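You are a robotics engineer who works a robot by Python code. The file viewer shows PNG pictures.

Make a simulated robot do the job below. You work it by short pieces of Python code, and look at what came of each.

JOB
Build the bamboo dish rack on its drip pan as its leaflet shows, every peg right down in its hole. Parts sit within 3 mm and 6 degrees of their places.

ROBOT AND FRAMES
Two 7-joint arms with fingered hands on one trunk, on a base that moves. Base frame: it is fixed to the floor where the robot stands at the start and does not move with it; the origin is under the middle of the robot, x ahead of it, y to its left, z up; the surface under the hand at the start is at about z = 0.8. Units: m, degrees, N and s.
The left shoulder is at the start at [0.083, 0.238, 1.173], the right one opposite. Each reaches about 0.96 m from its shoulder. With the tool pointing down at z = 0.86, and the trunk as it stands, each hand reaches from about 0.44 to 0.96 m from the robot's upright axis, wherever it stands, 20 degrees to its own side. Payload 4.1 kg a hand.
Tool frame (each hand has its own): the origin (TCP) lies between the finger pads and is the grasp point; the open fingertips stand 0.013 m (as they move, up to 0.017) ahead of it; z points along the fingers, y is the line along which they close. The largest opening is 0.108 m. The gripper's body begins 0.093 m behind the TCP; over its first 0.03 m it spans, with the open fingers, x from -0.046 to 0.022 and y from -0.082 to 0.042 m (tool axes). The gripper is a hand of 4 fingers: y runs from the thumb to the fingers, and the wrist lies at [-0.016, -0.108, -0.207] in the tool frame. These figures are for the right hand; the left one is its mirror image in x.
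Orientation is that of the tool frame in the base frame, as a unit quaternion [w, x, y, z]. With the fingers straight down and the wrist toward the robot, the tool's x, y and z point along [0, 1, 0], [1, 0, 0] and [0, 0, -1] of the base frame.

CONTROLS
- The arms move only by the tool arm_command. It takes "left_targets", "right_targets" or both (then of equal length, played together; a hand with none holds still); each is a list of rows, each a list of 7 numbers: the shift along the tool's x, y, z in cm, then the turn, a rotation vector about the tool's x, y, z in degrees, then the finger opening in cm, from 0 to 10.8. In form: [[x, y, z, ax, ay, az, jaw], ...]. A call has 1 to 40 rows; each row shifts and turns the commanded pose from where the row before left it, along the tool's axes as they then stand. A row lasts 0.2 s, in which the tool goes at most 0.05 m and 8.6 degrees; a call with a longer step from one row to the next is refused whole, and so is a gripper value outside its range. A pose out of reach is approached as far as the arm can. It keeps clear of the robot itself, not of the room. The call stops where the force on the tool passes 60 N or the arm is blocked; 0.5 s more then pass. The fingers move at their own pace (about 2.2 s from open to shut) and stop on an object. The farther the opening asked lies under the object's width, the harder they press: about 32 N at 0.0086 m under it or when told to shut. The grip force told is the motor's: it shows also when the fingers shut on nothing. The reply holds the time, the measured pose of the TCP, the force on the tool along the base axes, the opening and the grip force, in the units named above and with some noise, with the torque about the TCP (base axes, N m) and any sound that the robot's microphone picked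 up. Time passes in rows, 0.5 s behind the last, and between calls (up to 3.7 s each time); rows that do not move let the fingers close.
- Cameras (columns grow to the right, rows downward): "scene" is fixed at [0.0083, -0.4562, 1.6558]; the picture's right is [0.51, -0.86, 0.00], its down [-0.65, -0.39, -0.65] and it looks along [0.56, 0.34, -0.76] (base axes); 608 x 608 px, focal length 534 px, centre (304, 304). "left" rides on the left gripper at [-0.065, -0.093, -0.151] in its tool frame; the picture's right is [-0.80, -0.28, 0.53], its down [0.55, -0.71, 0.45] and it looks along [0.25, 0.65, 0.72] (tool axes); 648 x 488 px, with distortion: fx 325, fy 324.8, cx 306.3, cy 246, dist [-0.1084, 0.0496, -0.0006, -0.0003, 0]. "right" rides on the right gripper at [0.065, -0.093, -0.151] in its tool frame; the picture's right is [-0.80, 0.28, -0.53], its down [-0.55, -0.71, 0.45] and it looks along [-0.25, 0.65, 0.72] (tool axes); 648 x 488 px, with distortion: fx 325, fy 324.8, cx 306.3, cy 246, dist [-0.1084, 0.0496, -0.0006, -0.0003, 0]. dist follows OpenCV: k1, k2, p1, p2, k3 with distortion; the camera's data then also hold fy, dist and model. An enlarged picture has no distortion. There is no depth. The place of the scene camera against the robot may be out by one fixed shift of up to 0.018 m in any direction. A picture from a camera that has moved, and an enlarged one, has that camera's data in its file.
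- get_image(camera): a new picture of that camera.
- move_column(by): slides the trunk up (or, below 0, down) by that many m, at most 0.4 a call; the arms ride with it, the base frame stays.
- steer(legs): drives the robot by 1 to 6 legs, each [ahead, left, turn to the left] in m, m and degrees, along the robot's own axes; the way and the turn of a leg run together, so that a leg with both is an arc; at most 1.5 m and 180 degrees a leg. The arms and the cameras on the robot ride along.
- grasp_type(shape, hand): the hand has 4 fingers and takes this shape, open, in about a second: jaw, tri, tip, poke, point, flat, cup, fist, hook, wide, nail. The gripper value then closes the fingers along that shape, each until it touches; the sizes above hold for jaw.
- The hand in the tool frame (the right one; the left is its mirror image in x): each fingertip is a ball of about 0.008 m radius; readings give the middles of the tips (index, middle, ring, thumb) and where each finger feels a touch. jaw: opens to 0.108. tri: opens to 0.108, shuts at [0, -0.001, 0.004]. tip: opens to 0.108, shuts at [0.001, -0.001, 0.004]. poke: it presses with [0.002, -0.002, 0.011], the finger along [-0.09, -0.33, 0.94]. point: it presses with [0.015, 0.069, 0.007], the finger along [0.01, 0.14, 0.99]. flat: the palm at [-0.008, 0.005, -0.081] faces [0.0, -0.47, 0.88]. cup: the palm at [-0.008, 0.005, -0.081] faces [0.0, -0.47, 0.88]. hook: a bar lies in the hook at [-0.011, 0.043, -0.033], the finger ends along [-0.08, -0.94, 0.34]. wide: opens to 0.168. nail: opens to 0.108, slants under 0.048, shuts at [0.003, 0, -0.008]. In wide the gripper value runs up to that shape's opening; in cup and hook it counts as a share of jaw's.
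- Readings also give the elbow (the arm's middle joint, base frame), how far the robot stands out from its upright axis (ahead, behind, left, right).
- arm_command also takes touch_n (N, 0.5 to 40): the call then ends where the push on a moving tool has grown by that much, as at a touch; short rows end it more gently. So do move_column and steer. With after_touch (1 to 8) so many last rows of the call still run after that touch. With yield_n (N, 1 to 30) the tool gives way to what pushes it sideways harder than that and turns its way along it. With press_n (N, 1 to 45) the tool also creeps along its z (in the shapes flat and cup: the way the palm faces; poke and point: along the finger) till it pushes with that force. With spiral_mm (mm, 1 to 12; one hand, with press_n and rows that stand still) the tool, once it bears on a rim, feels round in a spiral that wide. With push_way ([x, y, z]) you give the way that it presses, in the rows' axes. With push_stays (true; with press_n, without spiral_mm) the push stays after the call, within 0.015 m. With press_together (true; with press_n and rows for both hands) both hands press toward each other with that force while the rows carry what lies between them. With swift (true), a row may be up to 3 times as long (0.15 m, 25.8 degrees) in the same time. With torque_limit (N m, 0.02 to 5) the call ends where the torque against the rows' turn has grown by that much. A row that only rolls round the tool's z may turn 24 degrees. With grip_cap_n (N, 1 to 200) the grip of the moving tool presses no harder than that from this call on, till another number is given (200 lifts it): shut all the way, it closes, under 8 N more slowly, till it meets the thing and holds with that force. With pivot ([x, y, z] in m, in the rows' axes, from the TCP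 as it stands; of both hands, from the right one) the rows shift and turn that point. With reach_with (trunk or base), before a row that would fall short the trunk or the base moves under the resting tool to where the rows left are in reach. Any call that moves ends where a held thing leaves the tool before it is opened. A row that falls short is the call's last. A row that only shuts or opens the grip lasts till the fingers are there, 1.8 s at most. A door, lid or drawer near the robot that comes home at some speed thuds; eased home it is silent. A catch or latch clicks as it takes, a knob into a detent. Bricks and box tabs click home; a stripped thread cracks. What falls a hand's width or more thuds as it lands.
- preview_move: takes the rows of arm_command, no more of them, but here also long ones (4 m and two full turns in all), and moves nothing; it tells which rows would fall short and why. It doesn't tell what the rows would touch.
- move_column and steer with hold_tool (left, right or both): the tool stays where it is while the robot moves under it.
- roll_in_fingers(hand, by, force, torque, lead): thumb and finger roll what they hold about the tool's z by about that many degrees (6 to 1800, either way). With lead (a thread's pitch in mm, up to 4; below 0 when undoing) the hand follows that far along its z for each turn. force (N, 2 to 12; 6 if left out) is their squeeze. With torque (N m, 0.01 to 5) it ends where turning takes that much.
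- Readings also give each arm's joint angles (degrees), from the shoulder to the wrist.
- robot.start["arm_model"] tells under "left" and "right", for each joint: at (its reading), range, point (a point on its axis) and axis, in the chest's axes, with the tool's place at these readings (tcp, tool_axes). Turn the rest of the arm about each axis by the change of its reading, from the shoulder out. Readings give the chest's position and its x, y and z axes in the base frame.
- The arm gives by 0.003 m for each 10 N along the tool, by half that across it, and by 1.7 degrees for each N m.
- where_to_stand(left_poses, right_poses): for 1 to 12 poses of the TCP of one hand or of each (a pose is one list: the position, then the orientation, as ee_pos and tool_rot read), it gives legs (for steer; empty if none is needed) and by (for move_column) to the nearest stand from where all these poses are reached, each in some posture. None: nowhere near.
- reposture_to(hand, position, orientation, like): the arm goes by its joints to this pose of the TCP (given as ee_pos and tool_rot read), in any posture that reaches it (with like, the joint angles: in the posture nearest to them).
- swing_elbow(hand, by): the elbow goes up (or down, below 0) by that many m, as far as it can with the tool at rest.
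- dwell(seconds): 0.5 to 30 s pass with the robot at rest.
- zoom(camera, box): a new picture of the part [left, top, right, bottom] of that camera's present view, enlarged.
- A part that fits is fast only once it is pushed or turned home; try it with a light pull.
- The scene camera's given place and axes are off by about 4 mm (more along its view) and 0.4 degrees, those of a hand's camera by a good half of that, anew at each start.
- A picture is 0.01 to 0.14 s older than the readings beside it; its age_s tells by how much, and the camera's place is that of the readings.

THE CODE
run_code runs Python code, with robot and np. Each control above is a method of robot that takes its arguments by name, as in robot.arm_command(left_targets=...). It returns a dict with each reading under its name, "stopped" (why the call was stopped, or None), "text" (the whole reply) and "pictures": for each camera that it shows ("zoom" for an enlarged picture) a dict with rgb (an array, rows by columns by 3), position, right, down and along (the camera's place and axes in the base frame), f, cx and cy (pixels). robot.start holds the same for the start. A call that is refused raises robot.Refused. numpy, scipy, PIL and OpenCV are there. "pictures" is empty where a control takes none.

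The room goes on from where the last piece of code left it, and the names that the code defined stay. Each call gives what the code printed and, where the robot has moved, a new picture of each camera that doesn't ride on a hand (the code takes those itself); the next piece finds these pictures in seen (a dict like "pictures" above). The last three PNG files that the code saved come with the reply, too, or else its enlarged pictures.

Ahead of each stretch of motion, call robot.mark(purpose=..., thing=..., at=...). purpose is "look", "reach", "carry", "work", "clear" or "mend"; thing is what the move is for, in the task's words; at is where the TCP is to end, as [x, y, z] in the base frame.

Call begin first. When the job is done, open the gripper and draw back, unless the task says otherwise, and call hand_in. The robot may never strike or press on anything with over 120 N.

Request:
begin()

```text
The code runs in /workdir/runs/start0.
time: 0.0
left_ee_pos: [0.4706, 0.2783, 0.9921]
left_tool_rot: [0.0, 0.707, 0.707, -0.001]
left_contact_force: [0.3, 0.2, 0.4]
left_wrist_torque: [0.01, 0.02, 0.0]
left_gripper_width: 0.1076
left_finger_force: 0.0
left_shape: jaw
left_fingertips: [[-0.0089, 0.0613, 0.0047], [0.0098, 0.0612, 0.0043], [0.0276, 0.0619, -0.0002], [0.0073, -0.0609, 0.0017]]
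left_joint angles: [37.0, 76.9, -18.3, 134.3, -115.5, 88.3, -122.5]
left_elbow: [0.228, 0.5899, 1.132]
right_ee_pos: [0.5984, -0.1988, 1.0581]
right_tool_rot: [-0.001, 0.707, 0.707, 0.001]
right_contact_force: [-0.1, 0.3, 0.0]
right_wrist_torque: [0.03, -0.03, 0.0]
right_gripper_width: 0.1078
right_finger_force: 0.1
right_shape: jaw
right_fingertips: [[0.0086, 0.0616, 0.004], [-0.0094, 0.0621, 0.0041], [-0.0282, 0.0619, 0.0005], [-0.0074, -0.0615, 0.0021]]
right_joint angles: [63.5, 59.6, -33.3, 111.7, -119.2, 96.3, -127.0]
right_elbow: [0.3633, -0.5012, 1.1507]
trunk travel left (down, up): [-0.675, 0.265]
robot x, y, heading: [0.0018, 0.0013, -0.1]
stands out: [0.681, 0.289, 0.669, 0.583]
chest position: [0.0047, -0.0003, 1.169]
chest axes: [[1.0, 0.0, -0.0036], [0.0, 1.0, -0.0004], [0.0036, 0.0004, 1.0]]
at 0 s; pictures: scene
```

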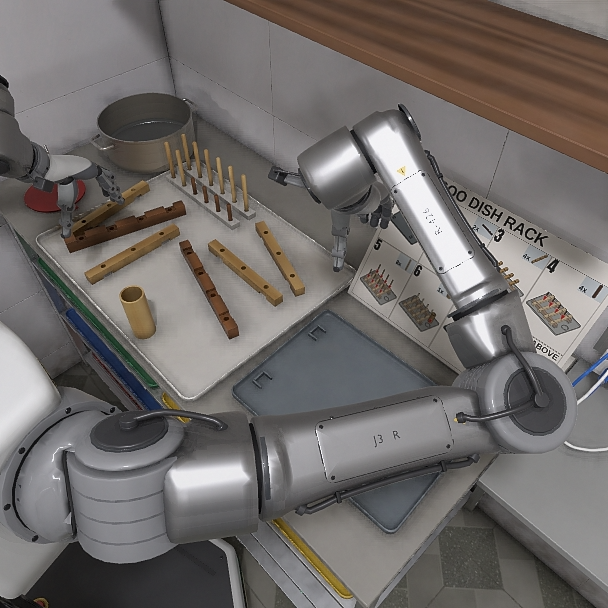

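```python
from PIL import Image
import json
print(robot.start.keys())
def save(p,name):
    Image.fromarray(np.asarray(p['rgb']).astype(np.uint8)).save(name)
def info(p):
    return {k:(np.round(v,4).tolist() if hasattr(v,'__len__') and not isinstance(v,str) else v) for k,v in p.items() if k!='rgb'}
r=robot.get_image(camera='right'); print(r['text']); pr=r['pictures']['right']; save(pr,'r0.png'); print(info(pr))
r=robot.get_image(camera='left'); pl=r['pictures']['left']; save(pl,'l0.png'); print(info(pl))
print(info(robot.start['pictures']['scene']))
print(robot.start['arm_model'])
```

```text
dict_keys(['stopped', 'text', 'time', 'left_ee_pos', 'left_tool_rot', 'left_contact_force', 'left_wrist_torque', 'left_gripper_width', 'left_finger_force', 'left_shape', 'left_fingertips', 'left_joint angles', 'left_elbow', 'right_ee_pos', 'right_tool_rot', 'right_contact_force', 'right_wrist_torque', 'right_gripper_width', 'right_finger_force', 'right_shape', 'right_fingertips', 'right_joint angles', 'right_elbow', 'trunk travel left (down, up)', 'robot x, y, heading', 'stands out', 'chest position', 'chest axes', 'pictures', 'arm_model'])
taken
{'position': [0.5074, -0.1351, 1.211], 'right': [0.2836, -0.7976, 0.5323], 'down': [-0.7057, -0.5494, -0.4473], 'along': [0.6493, -0.2488, -0.7188], 'f': 325.0, 'cx': 306.3, 'cy': 246.0, 'fy': 324.8, 'dist': [-0.1084, 0.0496, -0.0006, -0.0003, 0.0], 'model': 'radial', 'age_s': 0.016}
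{'position': [0.3791, 0.213, 1.145], 'right': [-0.2829, -0.7977, -0.5327], 'down': [-0.7067, 0.5488, -0.4465], 'along': [0.6485, 0.2501, -0.7189], 'f': 325.0, 'cx': 306.3, 'cy': 246.0, 'fy': 324.8, 'dist': [-0.1084, 0.0496, -0.0006, -0.0003, 0.0], 'model': 'radial', 'age_s': 0.025}
{'position': [0.0083, -0.4562, 1.6558], 'right': [0.5146, -0.8574, 0.0], 'down': [-0.6487, -0.3893, -0.654], 'along': [0.5607, 0.3365, -0.7565], 'f': 534.1, 'cx': 304.0, 'cy': 304.0, 'age_s': 0.052}
{'left': {'at': [37.04, 76.88, -18.29, 134.31, -115.53, 88.26, -122.53], 'range': [[-66.0, 170.0], [-23.0, 147.0], [-147.0, 147.0], [2.0, 144.0], [-164.0, 164.0], [-115.0, 115.0], [-172.0, 172.0]], 'point': [[0.0658, 0.1652, 0.0006], [0.0788, 0.2375, 0.0049], [0.1138, 0.3459, -0.0098], [0.2244, 0.5908, -0.0349], [0.2986, 0.5174, 0.0006], [0.355, 0.2931, 0.0349], [0.3884, 0.2932, -0.0088]], 'axis': [[0.0011, -0.9552, -0.2959], [0.7961, -0.1782, 0.5783], [-0.3044, -0.9439, 0.1282], [0.2467, -0.2081, -0.9465], [-0.4456, 0.8429, -0.3015], [0.6702, 0.5374, 0.5119], [-0.6068, -0.0004, 0.7949]], 'slides': [False, False, False, False, False, False, False], 'tcp': [0.4645, 0.277, -0.1713], 'tool_axes': [[0.0, 1.0, 0.0005], [1.0, 0.0, 0.0062], [0.0062, 0.0005, -1.0]]}, 'right': {'at': [63.47, 59.57, -33.29, 111.66, -119.19, 96.28, -127.02], 'range': [[-66.0, 170.0], [-23.0, 147.0], [-147.0, 147.0], [2.0, 144.0], [-164.0, 164.0], [-115.0, 115.0], [-172.0, 172.0]], 'point': [[0.0658, -0.1661, 0.0005], [0.0852, -0.2362, 0.012], [0.1611, -0.3213, -0.0011], [0.3605, -0.5024, -0.0177], [0.4313, -0.4338, 0.0317], [0.4818, -0.2164, 0.1013], [0.5151, -0.2164, 0.0575]], 'axis': [[-0.0011, -0.9555, 0.2951], [-0.4435, -0.2641, -0.8565], [0.6613, -0.7415, -0.1138], [-0.2622, -0.3707, 0.891], [0.4091, 0.7935, 0.4505], [-0.6351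, 0.6021, -0.4838], [0.6064, 0.0008, -0.7951]], 'slides': [False, False, False, False, False, False, False], 'tcp': [0.5912, -0.2, -0.1051], 'tool_axes': [[-0.0005, 1.0, 0.0007], [1.0, 0.0005, 0.0058], [0.0058, 0.0007, -1.0]]}}
at 0 s; pictures: r0.png, l0.png
```

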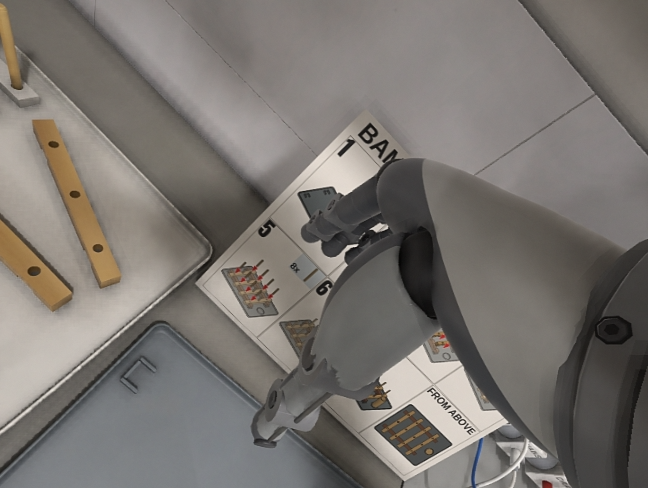

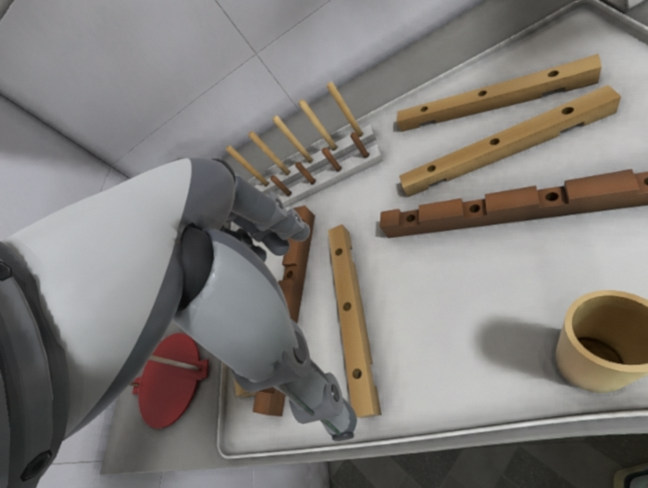

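```python
def zoom(cam,box,name):
    r=robot.zoom(camera=cam,box=list(box)); p=r['pictures']['zoom']; save(p,name); return p
z1=zoom('scene',[340,150,608,418],'z1.png'); print(info(z1), z1['rgb'].shape)
z2=zoom('scene',[40,110,330,400],'z2.png')
z3=zoom('right',[180,90,520,488],'z3.png'); print(info(z3), z3['rgb'].shape)
```

```text
{'position': [0.0083, -0.4562, 1.6558], 'right': [0.5146, -0.8574, 0.0], 'down': [-0.6487, -0.3893, -0.654], 'along': [0.5607, 0.3365, -0.7565], 'f': 1211.6, 'cx': -81.7, 'cy': 349.4, 'age_s': 0.052} (608, 608, 3)
{'position': [0.5074, -0.1351, 1.211], 'right': [0.2836, -0.7976, 0.5323], 'down': [-0.7057, -0.5494, -0.4473], 'along': [0.6493, -0.2488, -0.7188], 'f': 374.9, 'cx': 269.7, 'cy': 189.8, 'age_s': 0.016} (488, 648, 3)
at 0 s; pictures: z1.png, z2.png, z3.png
```

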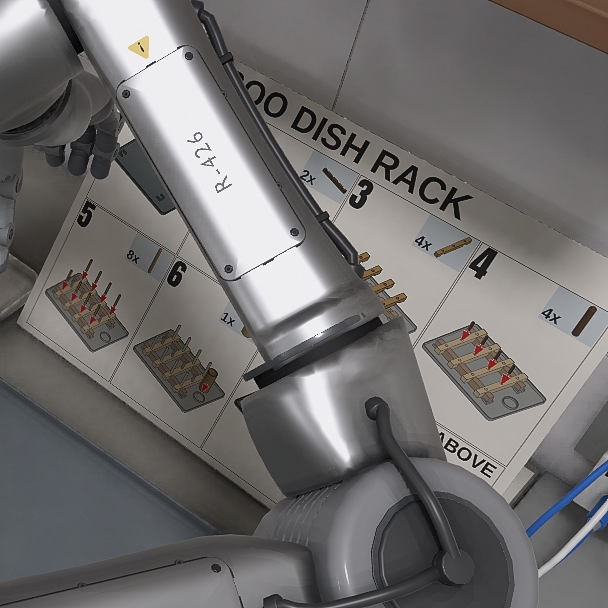

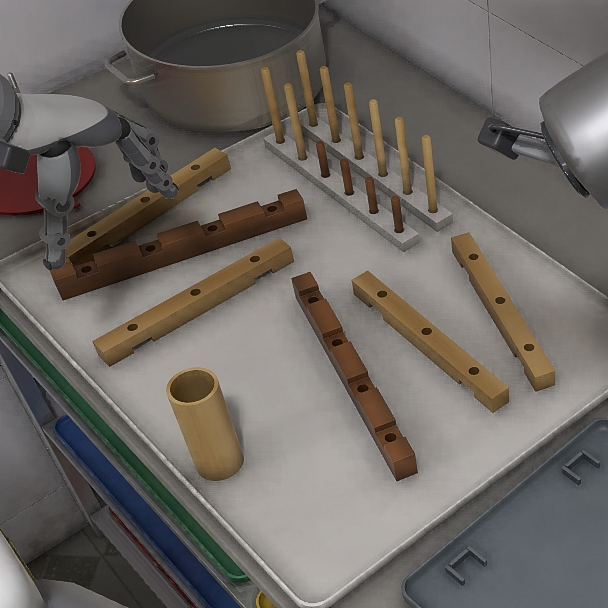

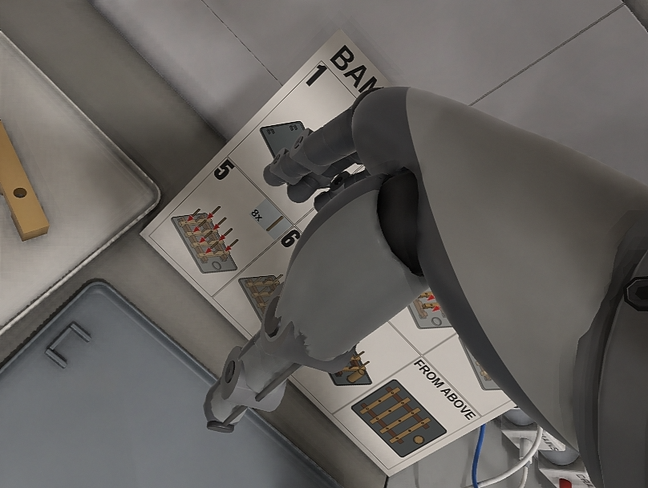

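```python
z1=zoom('scene',[510,255,608,353],'z1.png')
z2=zoom('scene',[350,235,450,335],'z2.png')
z3=zoom('right',[365,385,475,480],'z3.png')
```

```text
at 0 s; pictures: z1.png, z2.png, z3.png
```

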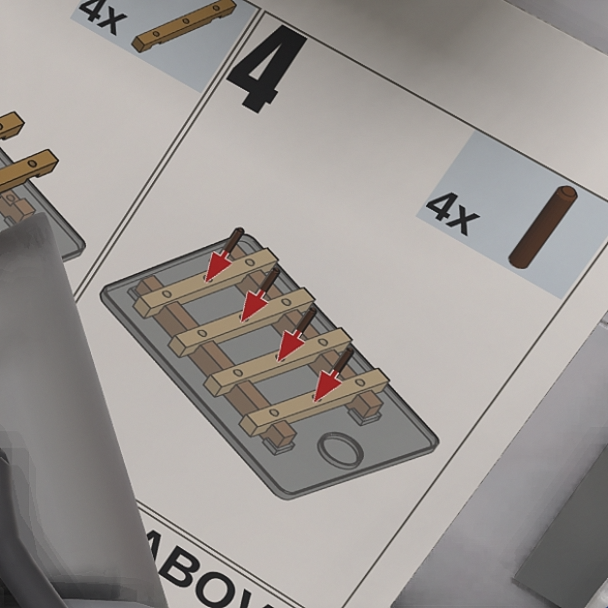

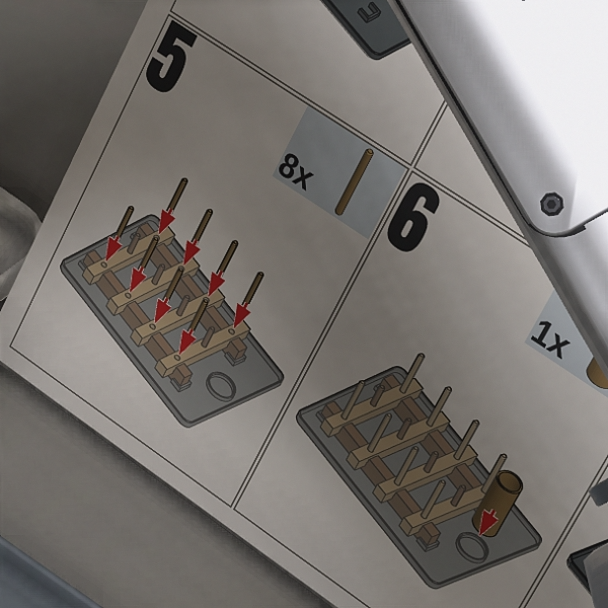

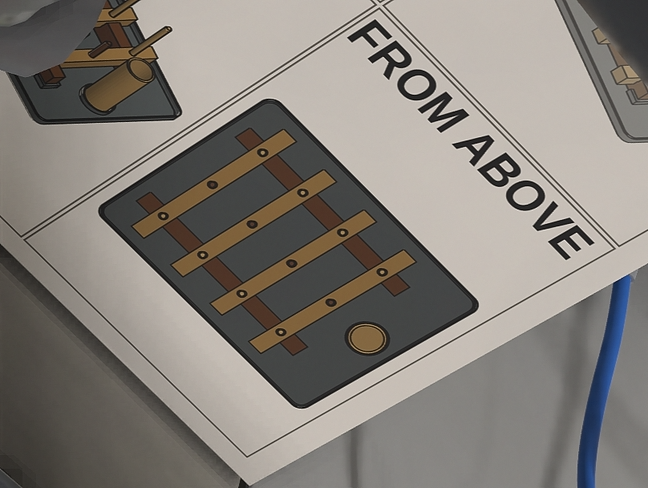

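```python
zA=zoom('scene',[55,165,195,305],'z1.png')
zB=zoom('scene',[170,210,310,350],'z2.png')
zC=zoom('scene',[155,125,265,235],'z3.png')
```

```text
at 0 s; pictures: z1.png, z2.png, z3.png
```

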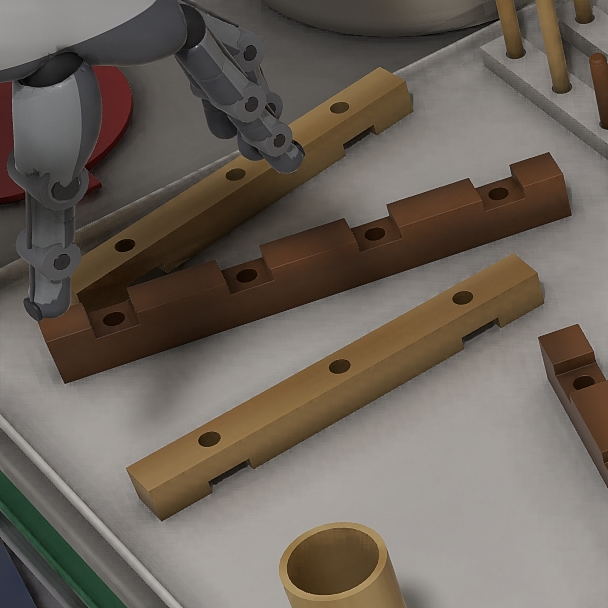

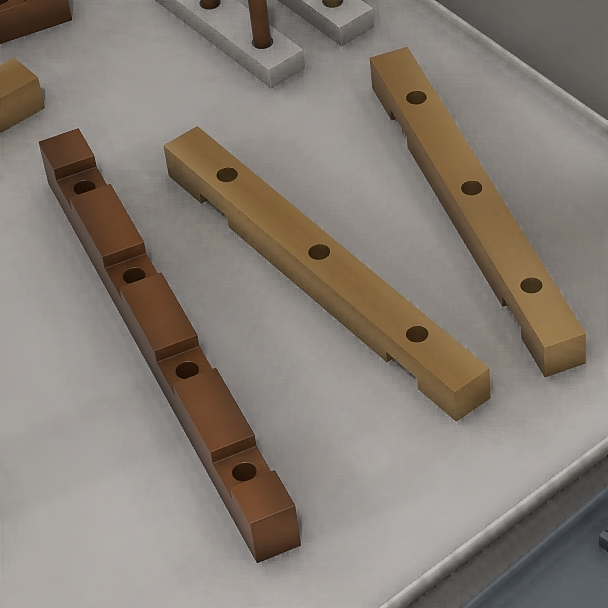

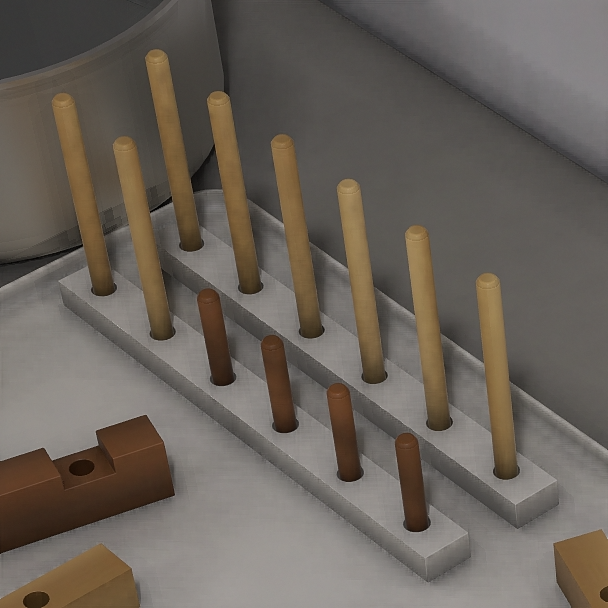

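```python
zD=zoom('scene',[225,295,475,545],'z1.png')
zE=zoom('left',[370,40,648,250],'z2.png')
zF=zoom('left',[210,70,430,235],'z3.png')
```

```text
at 0 s; pictures: z1.png, z2.png, z3.png
```

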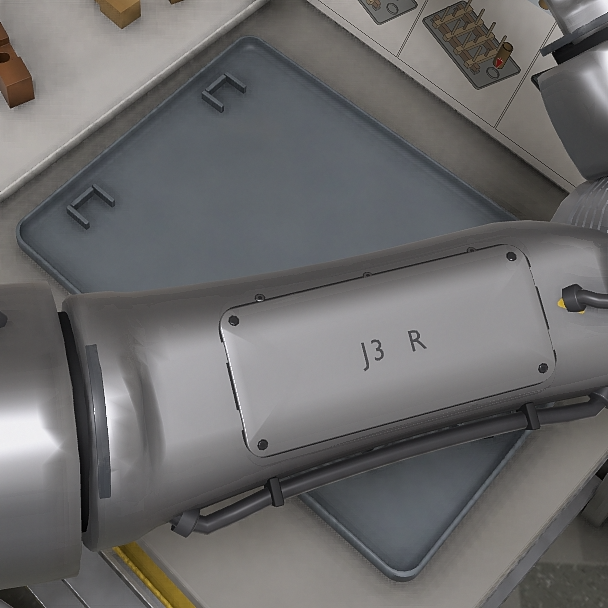

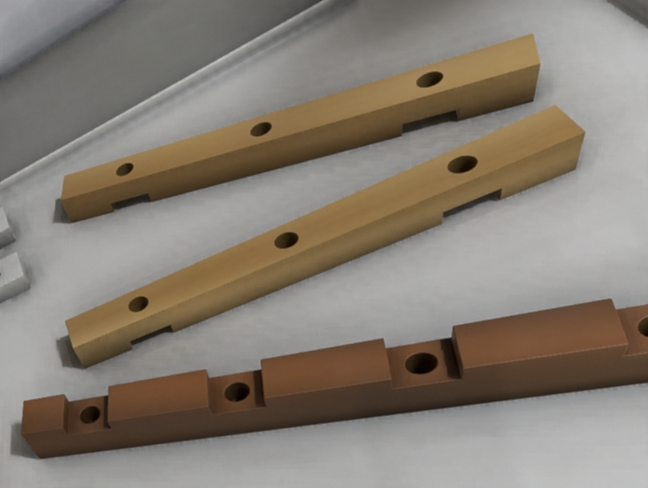

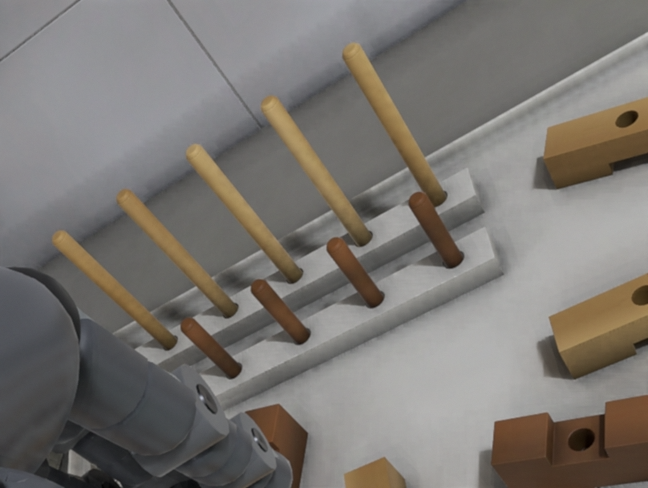

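```python
import cv2
from scipy.spatial.transform import Rotation as Rot
from scipy.optimize import least_squares
from PIL import ImageDraw
np.set_printoptions(precision=4,suppress=True,linewidth=160)
def camR(p):
    R=np.array([p['right'],p['down'],p['along']],float).T
    U,_,Vt=np.linalg.svd(R); return U@Vt
def ray(p,u,v):
    f=p['f']; fy=p.get('fy',f)
    if 'dist' in p and p['dist'] is not None:
        K=np.array([[f,0,p['cx']],[0,fy,p['cy']],[0,0,1.]])
        x=cv2.undistortPointsIter(np.array([[[u,v]]],float),K,np.array(p['dist'],float),None,None,(3,50,1e-9))[0,0]
    else: x=np.array([(u-p['cx'])/f,(v-p['cy'])/fy])
    d=camR(p)@np.array([x[0],x[1],1.]); return np.array(p['position'],float),d/np.linalg.norm(d)
def proj(p,X):
    X=np.atleast_2d(np.array(X,float)); c=(X-np.array(p['position']))@camR(p)
    x=c[:,0]/c[:,2]; y=c[:,1]/c[:,2]
    if 'dist' in p and p['dist'] is not None:
        k1,k2,p1,p2,k3=p['dist']; r2=x*x+y*y; s=1+k1*r2+k2*r2*r2+k3*r2**3
        x,y=x*s+2*p1*x*y+p2*(r2+2*x*x), y*s+p1*(r2+2*y*y)+2*p2*x*y
    o=np.stack([p['f']*x+p['cx'],p.get('fy',p['f'])*y+p['cy']],1)
    return o[0] if len(o)==1 else o
def onz(p,u,v,z):
    o,d=ray(p,u,v); return o+d*(z-o[2])/d[2]
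def tri(rays):
    A=np.zeros((3,3));b=np.zeros(3)
    for o,d in rays:
        M=np.eye(3)-np.outer(d,d);A+=M;b+=M@o
    X=np.linalg.solve(A,b)
    return X,[float(np.linalg.norm(np.cross(X-o,d))) for o,d in rays]
def hole(p,u,v,r=22,show=None):
    im=cv2.GaussianBlur(np.asarray(p['rgb']).astype(np.float32)[...,0],(0,0),0.8)
    u=int(u);v=int(v)
    # radial max-gradient edge then ellipse
    c=np.array([u,v],float)
    for it in range(3):
        pts=[]
        for a in np.linspace(0,2*np.pi,48,endpoint=False):
            rr=np.arange(1,r,0.25); xs=c[0]+rr*np.cos(a); ys=c[1]+rr*np.sin(a)
            val=cv2.remap(im,xs.astype(np.float32)[None],ys.astype(np.float32)[None],cv2.INTER_LINEAR)[0]
            g=np.gradient(cv2.GaussianBlur(val[None],(0,0),2)[0]); 
            k=np.argmax(g); 
            # first strong peak
            th=0.6*g[k]
            for j in range(1,len(g)-1):
                if g[j]>th and g[j]>=g[j-1] and g[j]>=g[j+1]: k=j;break
            pts.append([xs[k],ys[k]])
        pts=np.array(pts,np.float32)
        keep=np.ones(len(pts),bool)
        for _ in range(4):
            (ex,ey),(a1,a2),an=cv2.fitEllipse(pts[keep])
            t=np.radians(an); q=(pts-[ex,ey])@np.array([[np.cos(t),-np.sin(t)],[np.sin(t),np.cos(t)]])
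            e=np.abs(np.hypot(q[:,0]/(a1/2),q[:,1]/(a2/2))-1); keep=e<=max(np.percentile(e,75),0.04)
        c=np.array([ex,ey])
    return c,(a1,a2),float(np.median(e))
H={}
def add(name,p,u,v,r=18,fit=True):
    if fit:
        c,ax,e=hole(p,u,v,r); print(name,c.round(1),np.round(ax,1),round(e,3))
    else: c=np.array([u,v],float)
    H.setdefault(name,[]).append(({k:w for k,w in p.items() if k!='rgb'},c))
for n,u,v in [('C4a',125,245),('C4b',235,174),('C4c',339,107),('R2a',113,319),('R2b',246,275),('R2c',374,234),('R2d',498,194),('C3a',209,439),('C3b',339,366),('C3c',462,297)]: add(n,zA,u,v)
for n,u,v in [('R1a',244,471),('R1b',187,370),('C2a',417,334),('C2b',319,252),('C2c',227,175),('C1a',531,285),('C1b',471,188),('C1c',416,97)]: add(n,zB,u,v)
for n,u,v,r in [('C1a',429,79,20),('C1b',261,129,16),('C1c',125,169,14),('C2a',462,164,22),('C2b',286,240,18),('C2c',138,304,15),('R1b',421,363,22),('R1c',237,392,18),('R1d',90,415,14)]: add(n,zE,u,v,r)
zG=zoom('right',[0,90,200,330],'z1.png')
zH=zoom('left',[220,190,450,440],'z2.png')
zI=zoom('left',[470,270,648,410],'z3.png')
```

```text
C4a [124.5 245. ] [12.3 20.8] 0.008
C4b [235.1 174.2] [11.8 20.2] 0.011
C4c [339.2 107.3] [11.2 19.4] 0.014
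R2a [113.5 318.6] [13.2 22.4] 0.012
R2b [246.3 275.3] [13.  21.4] 0.013
R2c [373.7 230. ] [20.8 22.4] 0.091
R2d [497.2 189.6] [20.1 23.9] 0.086
C3a [208.9 438.8] [14.5 22.8] 0.01
C3b [339.2 366.1] [14.  21.9] 0.011
C3c [462.3 297.4] [13.4 20.9] 0.006
R1a [243.9 471.7] [18.  24.6] 0.01
R1b [186.7 369.8] [16.  23.6] 0.018
C2a [416.7 333.7] [16.3 22.5] 0.01
C2b [318.8 251.6] [15.3 21.7] 0.008
C2c [226.6 174.4] [14.3 21.2] 0.011
C1a [530.9 285. ] [15.6 21.9] 0.009
C1b [471.3 187.6] [14.5 21.2] 0.008
C1c [416.   97.2] [13.5 20.5] 0.01
C1a [429.2  79.1] [13.6 27.7] 0.007
C1b [260.5 128.9] [11.9 22.1] 0.008
C1c [124.3 169. ] [10.5 18.4] 0.007
C2a [461.9 164. ] [16.1 30.4] 0.01
C2b [285.9 239.9] [15.  24.6] 0.008
C2c [137.9 303.8] [13.9 20.6] 0.006
R1b [421. 363.] [21.  32.6] 0.005
R1c [236.6 391.6] [18.4 25.3] 0.009
R1d [ 89.6 414.5] [15.9 20.8] 0.009
at 0 s; pictures: z1.png, z2.png, z3.png
```

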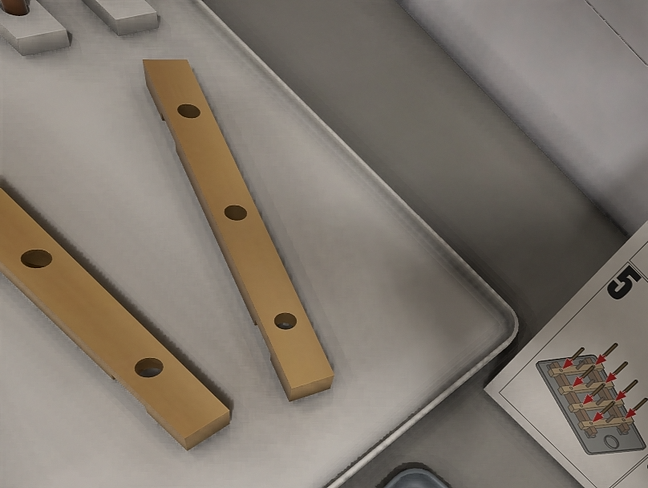

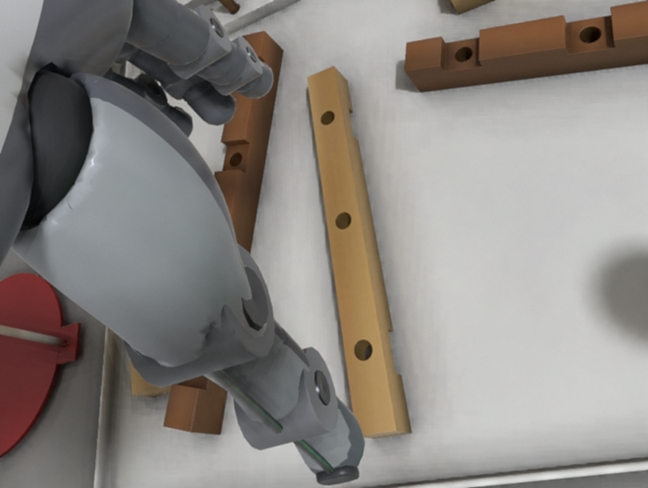

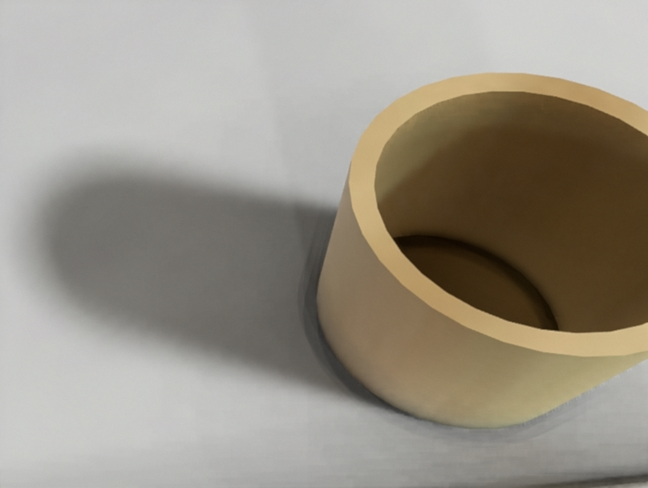

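```python
for n,u,v in [('C1a',285,321),('C1b',235,212),('C1c',188,111),('C2a',148,367),('C2b',36,258)]: add(n,zG,u,v,20)
for n,u,v in [('C3a',363,350),('C3b',343,221),('C3c',328,117),('R2c',235,160)]: add(n,zH,u,v,14)
H['R2c'][0]=(H['R2c'][0][0],np.array([374,234.])); H['R2d'][0]=(H['R2d'][0][0],np.array([498,194.]))
def camname(p):
    o=np.array(p['position']); return 'S' if o[2]>1.6 else ('L' if o[1]>0.1 else 'R')
for n,obs in H.items():
    if len(obs)>1:
        X,e=tri([ray(p,*c) for p,c in obs]); print(n,[camname(p) for p,c in obs],X,np.round(e,4))
        hr=[ray(p,*c) for p,c in obs if camname(p)!='S']
        if len(hr)>1: print('   hands only',*tri(hr))
```

```text
C1a [285.  320.6] [16.7 22.5] 0.008
C1b [235.1 212.4] [15.1 22.8] 0.007
C1c [188.3 110.7] [13.5 23.2] 0.006
C2a [148.5 367.2] [19.5 28.8] 0.006
C2b [ 36.  258.3] [18.6 31.4] 0.007
C3a [362.8 349.7] [18. 21.] 0.006
C3b [342.9 220.3] [14.9 17.4] 0.007
C3c [327.1 117.6] [11.9 15.3] 0.009
R2c [232.5 159.6] [12.7 20.2] 0.076
R2c ['S', 'L'] [0.6261 0.352  0.8539] [0.0045 0.0045]
C3a ['S', 'L'] [0.4714 0.3126 0.8608] [0.0004 0.0004]
C3b ['S', 'L'] [0.5407 0.2965 0.8577] [0.0025 0.0025]
C3c ['S', 'L'] [0.6138 0.2818 0.8511] [0.0045 0.0045]
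R1b ['S', 'L'] [0.5344 0.0781 0.8404] [0.0025 0.0025]
C2a ['S', 'L', 'R'] [ 0.6122 -0.0036  0.8342] [0.0054 0.0032 0.0044]
   hands only [ 0.6136 -0.0061  0.8274] [0.0001700790871848841, 0.00017007908718502229]
C2b ['S', 'L', 'R'] [0.6322 0.0675 0.8348] [0.0062 0.0035 0.0046]
   hands only [0.6338 0.0656 0.828 ] [0.00044969907983675604, 0.0004496990798368313]
C2c ['S', 'L'] [0.6481 0.1395 0.8413] [0.0045 0.0045]
C1a ['S', 'L', 'R'] [ 0.6675 -0.0332  0.8339] [0.0056 0.0036 0.004 ]
   hands only [ 0.6693 -0.0357  0.8271] [0.00032178754041166466, 0.00032178754041169025]
C1b ['S', 'L', 'R'] [0.7091 0.028  0.8342] [0.0064 0.004  0.004 ]
   hands only [0.7111 0.026  0.8276] [0.0006441365554727283, 0.0006441365554727174]
C1c ['S', 'L', 'R'] [0.7509 0.0891 0.8344] [0.0071 0.0045 0.0039]
   hands only [0.7528 0.0876 0.8282] [0.0009761457208046394, 0.0009761457208047703]
at 0 s; pictures: none, as the robot has not moved
```

```python
CAL={'S':np.zeros(6),'L':np.zeros(6),'R':np.zeros(6)}   # in the camera's own axes: shift, rotvec
def corr(p,cam=None,c=None):
    cam=cam or p.get('cam') or camname(p); c=CAL[cam] if c is None else c
    R=camR(p); q=dict(p); q['position']=np.array(p['position'])+R@c[:3]
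    R2=R@Rot.from_rotvec(c[3:]).as_matrix(); q['right'],q['down'],q['along']=R2.T; return q
for n in H:
    for p,c in H[n]: p['cam']=camname(p)
H['R2c']=H['R2c'][:1]
names=[n for n in H]
def res(x):
    cs={'S':x[0:6],'L':x[6:12],'R':x[12:18]}; zc,zr=x[18:20]; out=[]
    for i,n in enumerate(names):
        X=np.array([x[20+2*i],x[21+2*i],zc if n[0]=='C' else zr])
        for p,c in H[n]:
            q=corr(p,p['cam'],cs[p['cam']]); out+=list((proj(q,X)-c)/0.6)
    out+=list(cs['S'][:3]/0.012)+list(cs['S'][3:]/np.radians(0.3))
    for k in 'LR': out+=list(cs[k][:3]/0.0015)+list(cs[k][3:]/np.radians(0.17))
    return np.array(out)
x0=np.r_[np.zeros(18),0.828,0.826,np.concatenate([onz(H[n][0][0],*H[n][0][1],0.828)[:2] for n in names])]
s=least_squares(res,x0,loss='soft_l1'); x=s.x
CAL={'S':x[0:6],'L':x[6:12],'R':x[12:18]}
for k in CAL: print(k,CAL[k][:3]*1000,np.degrees(CAL[k][3:]))
print('z',x[18:20],'rms',np.sqrt(np.mean(s.fun**2)),np.abs(s.fun).max())
P={n:np.array([x[20+2*i],x[21+2*i],x[18] if n[0]=='C' else x[19]]) for i,n in enumerate(names)}
for n in sorted(P): print(n,P[n])
ks=sorted(P)
for a,b in zip(ks,ks[1:]):
    if a[:2]==b[:2]: d=P[b]-P[a]; print(a,b,round(np.linalg.norm(d),4),round(np.degrees(np.arctan2(d[1],d[0])),1))
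```

```text
S [3.3964 5.4451 8.3111] [-0.2169  0.1301 -0.2527]
L [-0.6293 -0.023  -1.4318] [ 0.0242  0.008  -0.0041]
R [-0.2484  0.1812  1.3515] [-0.0966  0.0717 -0.0372]
z [0.8271 0.8271] rms 0.2515478642740189 0.9545637599059023
C1a [ 0.6696 -0.037   0.8271]
C1b [0.7117 0.0247 0.8271]
C1c [0.7538 0.0865 0.8271]
C2a [ 0.6139 -0.0073  0.8271]
C2b [0.6345 0.0644 0.8271]
C2c [0.655  0.1362 0.8271]
C3a [0.4826 0.3248 0.8271]
C3b [0.5549 0.3058 0.8271]
C3c [0.6273 0.2869 0.8271]
C4a [0.5653 0.4686 0.8271]
C4b [0.6396 0.4609 0.8271]
C4c [0.7139 0.4533 0.8271]
R1a [0.5024 0.0125 0.8271]
R1b [0.5384 0.0724 0.8271]
R1c [0.574  0.1322 0.8271]
R1d [0.6098 0.192  0.8271]
R2a [0.5208 0.4302 0.8271]
R2b [0.5813 0.3957 0.8271]
R2c [0.6414 0.3611 0.8271]
R2d [0.7018 0.3262 0.8271]
C1a C1b 0.0747 55.7
C1b C1c 0.0748 55.7
C2a C2b 0.0746 74.0
C2b C2c 0.0747 74.0
C3a C3b 0.0747 -14.7
C3b C3c 0.0748 -14.6
C4a C4b 0.0747 -6.0
C4b C4c 0.0748 -5.8
R1a R1b 0.0699 59.1
R1b R1c 0.0696 59.2
R1c R1d 0.0697 59.2
R2a R2b 0.0697 -29.7
R2b R2c 0.0694 -29.9
R2c R2d 0.0698 -30.0
at 0 s; pictures: none, as the robot has not moved
```

```python
def C(p): 
    return corr(p,p.get('cam') or camname(p))
def vert(p,top,bot,ztop=None,zbot=None):
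    # height of a vertical edge
    q=C(p)
    if ztop is not None: X=onz(q,*top,ztop); o,d=ray(q,*bot)
    else: X=onz(q,*bot,zbot); o,d=ray(q,*top)
    Y,e=tri([(o,d),(X,np.array([0,0,1.]))]); return X,Y[2],e[0]
q=C(zB)
cs=[onz(q,*c,0.8271) for c in [(455,392),(490,370),(198,126),(164,146)]]
print(cs,[np.linalg.norm(cs[i]-cs[(i+1)%4]) for i in range(4)])
print(vert(zB,(455,392),(457,421),ztop=0.8271),vert(zB,(490,370),(490,398),ztop=0.8271),vert(zB,(545,347),(546,376),ztop=0.8271))
zb=0.806
print('rail',vert(zB,(251,522),(257,562),zbot=zb),vert(zB,(295,509),(300,546),zbot=zb))
q=C(zE)
print('C2 by L',vert(zE,(585,132),(577,170),ztop=0.8271), vert(zE,(540,64),(534,101),ztop=0.8271))
zJ=zoom('scene',[205,295,265,355],'z1.png')
zK=zoom('scene',[245,265,325,345],'z2.png')
zL=zoom('scene',[225,305,345,425],'z3.png')
```

```text
[array([ 0.5924, -0.0432,  0.8271]), array([ 0.6126, -0.0498,  0.8271]), array([0.6765, 0.1707, 0.8271]), array([0.6553, 0.1764, 0.8271])] [np.float64(0.021152364731799666), np.float64(0.2295183360663969), np.float64(0.02196704342957157), np.float64(0.22837784301931824)]
(array([ 0.5924, -0.0432,  0.8271]), np.float64(0.8061137379745931), 8.714987170729654e-05) (array([ 0.6126, -0.0498,  0.8271]), np.float64(0.8069482502304943), 0.00025670643162605325) (array([ 0.6385, -0.0643,  0.8271]), np.float64(0.8062363479918769), 0.0001633104072927485)
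rail (array([ 0.4759, -0.0118,  0.806 ]), np.float64(0.8353013745535546), 0.00016643038123059849) (array([ 0.4933, -0.023 ,  0.806 ]), np.float64(0.8331210881706339), 7.680799479763653e-05)
C2 by L (array([ 0.5923, -0.0421,  0.8271]), np.float64(0.8053565699529247), 0.00030322865331768343) (array([ 0.6377, -0.063 ,  0.8271]), np.float64(0.8061849417581546), 0.00015504715777508502)
at 0 s; pictures: z1.png, z2.png, z3.png
```

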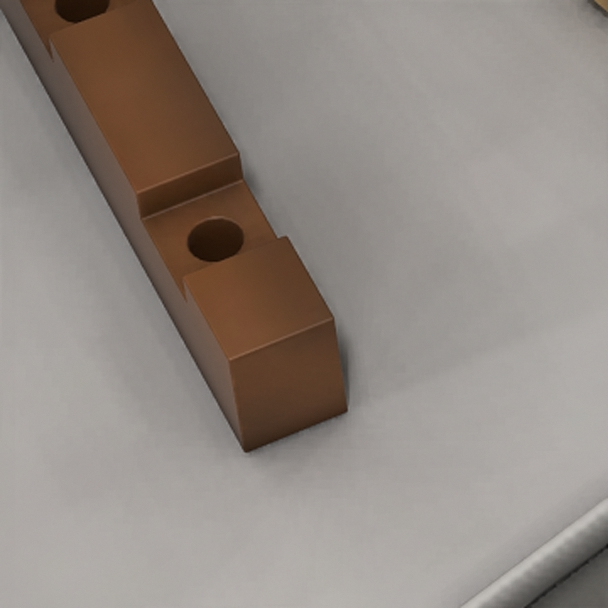

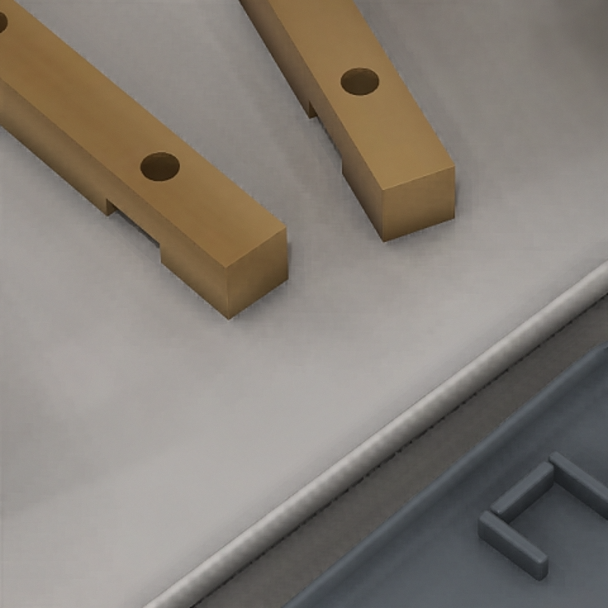

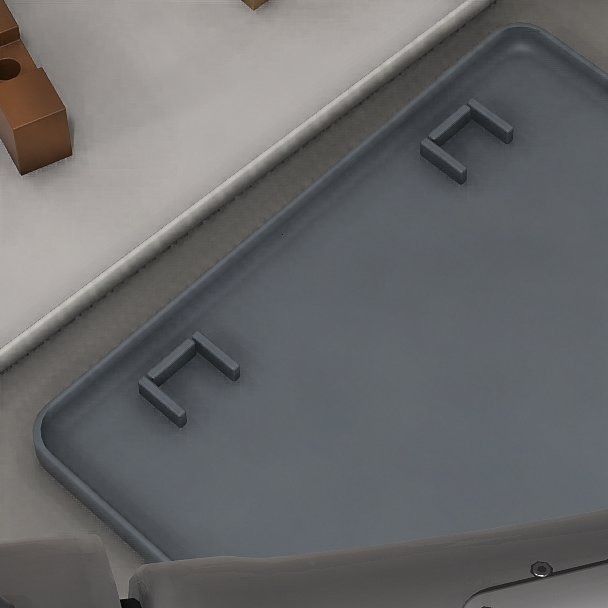

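```python
def local(X,o,d):
    d=d/np.linalg.norm(d); n=np.array([-d[1],d[0],0]); v=X-o; return np.round(np.array([v@d,v@n,X[2]])*1000,1)
q=C(zJ); d=P['R1d']-P['R1a']
print('rail notch floor',[local(onz(q,*c,0.8271),P['R1a'],d) for c in [(141,218),(243,180)]], 'notch wall',vert(zJ,(136,192),(141,218),zbot=0.8271),vert(zJ,(239,152),(243,180),zbot=0.8271))
for zt in (0.834,):
    print([local(onz(q,*c,zt),P['R1a'],d) for c in [(136,192),(239,152),(184,277),(287,236),(230,359),(333,318),(51,39)]])
print(vert(zJ,(230,359),(245,451),ztop=0.834),vert(zJ,(333,318),(347,411),ztop=0.834))
q=C(zB); print('far end',[local(onz(q,*c,0.834),P['R1a'],d) for c in [(39,141),(79,128)]])
q=C(zK); d=P['C2c']-P['C2a']
print('cross',[local(onz(q,*c,0.8271),P['C2a'],d) for c in [(225,267),(286,226)]],[local(onz(q,*c,0.806),P['C2a'],d) for c in [(229,319),(288,279),(161,261),(107,214)]],vert(zK,(106,198),(107,214),zbot=0.806))
q=C(zL)
for z in (0.806,0.812):
  print('seats',z,[onz(q,*c,z) for c in [(143,380),(183,416),(199,335),(237,370),(424,142),(463,173),(473,101),(510,132)]])
zM=zoom('right',[100,310,200,410],'z1.png')
zN=zoom('scene',[105,275,180,350],'z2.png')
zO=zoom('scene',[295,312,340,357],'z3.png')
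```

```text
rail notch floor [array([ 11.7,  10.6, 827.1]), array([ 11.3, -10.8, 827.1])] notch wall (array([0.4993, 0.0279, 0.8271]), np.float64(0.8350816218678612), 2.114400342300839e-05) (array([0.5175, 0.0167, 0.8271]), np.float64(0.8356369917516829), 4.5135865986820347e-05)
[array([ 12.6,  10.4, 834. ]), array([ 12.7, -11.2, 834. ]), array([-11.4,  10.3, 834. ]), array([-11.3, -11.2, 834. ]), array([-33.9,  10.2, 834. ]), array([-33.9, -11. , 834. ]), array([ 57.3,  10.4, 834. ])]
(array([ 0.4763, -0.0114,  0.834 ]), np.float64(0.8050103329683104), 5.392485147416267e-05) (array([ 0.4945, -0.0223,  0.834 ]), np.float64(0.8047224667637864), 5.494953519657333e-05)
far end [array([245. ,   9.9, 834. ]), array([244.7, -11.5, 834. ])]
cross [array([-39.9,  10.8, 827.1]), array([-39.9, -10.9, 827.1])] [array([-40.3,  10.8, 806. ]), array([-40.4, -10.5, 806. ]), array([-11.9,  10.8, 806. ]), array([ 11.5,  10.6, 806. ])] (array([0.6069, 0.0066, 0.806 ]), np.float64(0.8126132689365103), 5.7869876083616844e-05)
seats 0.806 [array([ 0.4233, -0.1051,  0.806 ]), array([ 0.4182, -0.1261,  0.806 ]), array([ 0.4501, -0.1117,  0.806 ]), array([ 0.4446, -0.132 ,  0.806 ]), array([ 0.5702, -0.1368,  0.806 ]), array([ 0.5651, -0.1574,  0.806 ]), array([ 0.5979, -0.1429,  0.806 ]), array([ 0.592 , -0.1631,  0.806 ])]
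seats 0.812 [array([ 0.4203, -0.1076,  0.812 ]), array([ 0.4153, -0.1285,  0.812 ]), array([ 0.4469, -0.1142,  0.812 ]), array([ 0.4415, -0.1344,  0.812 ]), array([ 0.5662, -0.1391,  0.812 ]), array([ 0.5611, -0.1596,  0.812 ]), array([ 0.5937, -0.1452,  0.812 ]), array([ 0.5878, -0.1652,  0.812 ])]
at 0 s; pictures: z1.png, z2.png, z3.png
```

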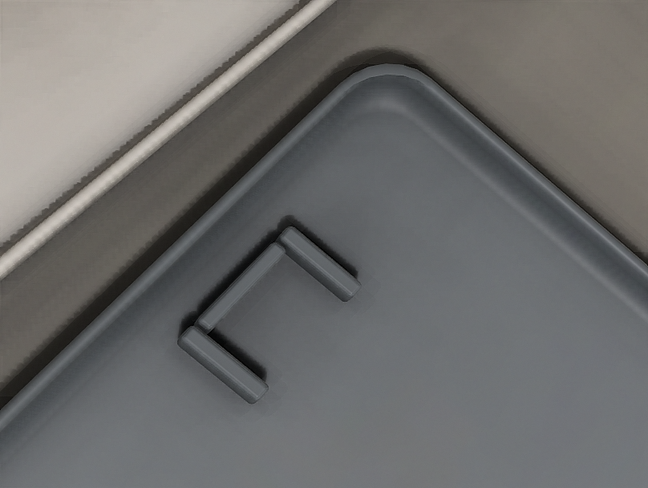

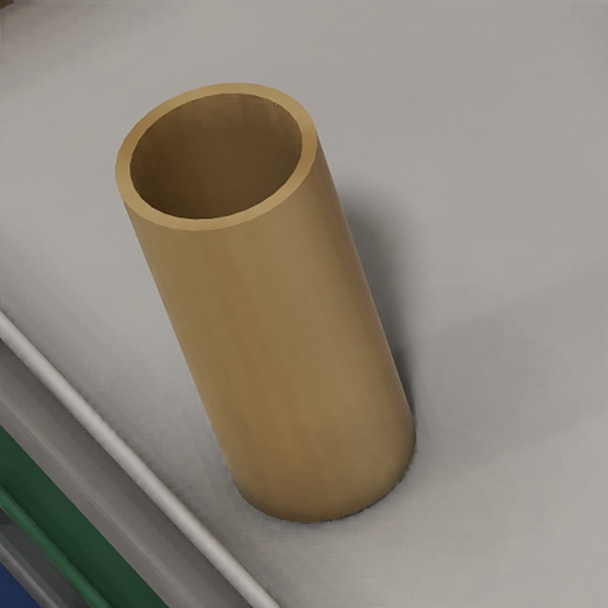

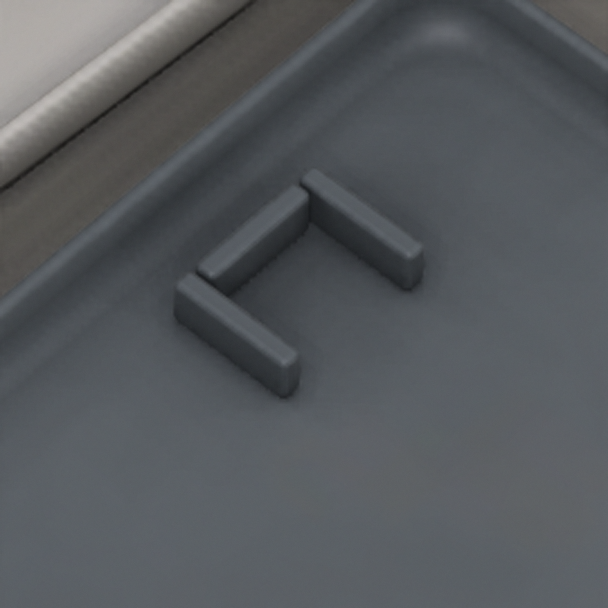

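```python
qS=C(zC); qL=C(zF)
topsS={'B1':(488,280),'B2':(417,232),'B3':(348,186),'B4':(282,141),'B5':(218,97),'B6':(156,55),'D1':(407,439),'D2':(338,389),'D3':(272,341),'D4':(208,294),'F5':(124,143),'F6':(63,99)}
botsS={'B1':(507,473),'B2':(439,425),'B3':(374,377),'B4':(312,332),'B5':(250,288),'B6':(191,245),'D1':(417,525),'D2':(349,475),'D3':(285,426),'D4':(223,379),'F5':(162,334),'F6':(103,289)}
topsL={'B1':(351,49),'B2':(270,101),'B3':(195,150),'B4':(124,195),'B5':(59,236),'D1':(417,198),'D2':(335,243),'D3':(258,285),'D4':(187,323)}
botsL={'B1':(438,198),'B2':(363,238),'B3':(294,275),'B4':(229,310),'B5':(169,342),'D1':(454,260),'D2':(374,299),'D3':(301,336),'D4':(233,371)}
for k in topsL:
    print(k,'top',*tri([ray(qS,*topsS[k]),ray(qL,*topsL[k])]),'bot',tri([ray(qS,*botsS[k]),ray(qL,*botsL[k])])[0])
S0=C(robot.start['pictures']['scene']); R0=C(pr); L0=C(pl)
# seat
print('seat',tri([ray(C(zO),289,356),ray(C(zM),259,393)]),tri([ray(C(zO),413,250),ray(C(zM),350,286)]),tri([ray(C(zO),187,280),ray(C(zM),188,335)]),tri([ray(C(zO),313,177),ray(C(zM),289,235)]))
print('pan corners',[onz(S0,*c,0.815) for c in [(326,309),(230,392),(391,535)]])
print('tray corners',[onz(S0,*c,0.82) for c in [(36,238),(188,403),(358,272),(190,159)]])
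print('leaflet', onz(S0,348,292,0.80), onz(R0,195,285,0.80), onz(R0,405,483,0.80), tri([ray(S0,348,292),ray(R0,195,285)]))
print('wall foot',[onz(S0,*c,0.80) for c in [(275,165),(200,122),(340,210),(60,158)]],[onz(R0,*c,0.80) for c in [(100,50),(255,210)]])
print('pot',onz(S0,147,170,0.80))
```

```text
B1 top [0.8025 0.1746 0.919 ] [8.074608245256171e-05, 8.074608245295716e-05] bot [0.8029 0.1747 0.8188]
B2 top [0.8136 0.2183 0.9194] [0.0002831583851371008, 0.00028315838513706285] bot [0.8145 0.2195 0.8189]
B3 top [0.8249 0.2625 0.9193] [0.00046431535423011337, 0.000464315354230176] bot [0.8263 0.2638 0.8193]
B4 top [0.8374 0.3074 0.9189] [0.00028822187167310454, 0.00028822187167320526] bot [0.8393 0.3088 0.8183]
B5 top [0.8494 0.3518 0.919 ] [0.00031928034113320135, 0.00031928034113339493] bot [0.8497 0.3526 0.8194]
D1 top [0.7551 0.1875 0.8641] [0.0002745466846037474, 0.0002745466846037681] bot [0.7549 0.1879 0.8183]
D2 top [0.766  0.2315 0.8645] [0.00041306333455991414, 0.0004130633345599169] bot [0.7662 0.2324 0.819 ]
D3 top [0.7783 0.2762 0.864 ] [0.0002834675879828097, 0.00028346758798265316] bot [0.7783 0.2768 0.8189]
D4 top [0.79   0.3204 0.8643] [0.00019454576809725457, 0.00019454576809735686] bot [0.7909 0.3217 0.818 ]
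seat (array([ 0.5609, -0.1594,  0.8147]), [0.0002337376157066543, 0.0002337376157067397]) (array([ 0.5882, -0.1643,  0.8126]), [0.0004293120534312725, 0.00042931205343145197]) (array([ 0.5652, -0.1398,  0.8146]), [0.0002475574844274472, 0.00024755748442749484]) (array([ 0.5916, -0.1459,  0.8142]), [5.826194022783294e-05, 5.826194022807432e-05])
pan corners [array([ 0.6354, -0.1389,  0.815 ]), array([ 0.3764, -0.0877,  0.815 ]), array([ 0.3013, -0.44  ,  0.815 ])]
tray corners [array([0.4729, 0.5261, 0.82  ]), array([ 0.318 , -0.0401,  0.82  ]), array([ 0.7579, -0.1483,  0.82  ]), array([0.8968, 0.4238, 0.82  ])]
leaflet [ 0.7122 -0.1498  0.8   ] [ 0.7065 -0.1529  0.8   ] [ 0.5976 -0.5629  0.8   ] (array([ 0.7025, -0.1531,  0.8104]), [0.0011215184808760822, 0.0011215184808762606])
wall foot [array([1.0155, 0.2332, 0.8   ]), array([1.0802, 0.5388, 0.8   ]), array([ 0.9416, -0.0056,  0.8   ]), array([0.7379, 0.7488, 0.8   ])] [array([0.9781, 0.1931, 0.8   ]), array([ 0.879 , -0.1698,  0.8   ])]
pot [0.8195 0.5105 0.8   ]
at 0 s; pictures: none, as the robot has not moved
```

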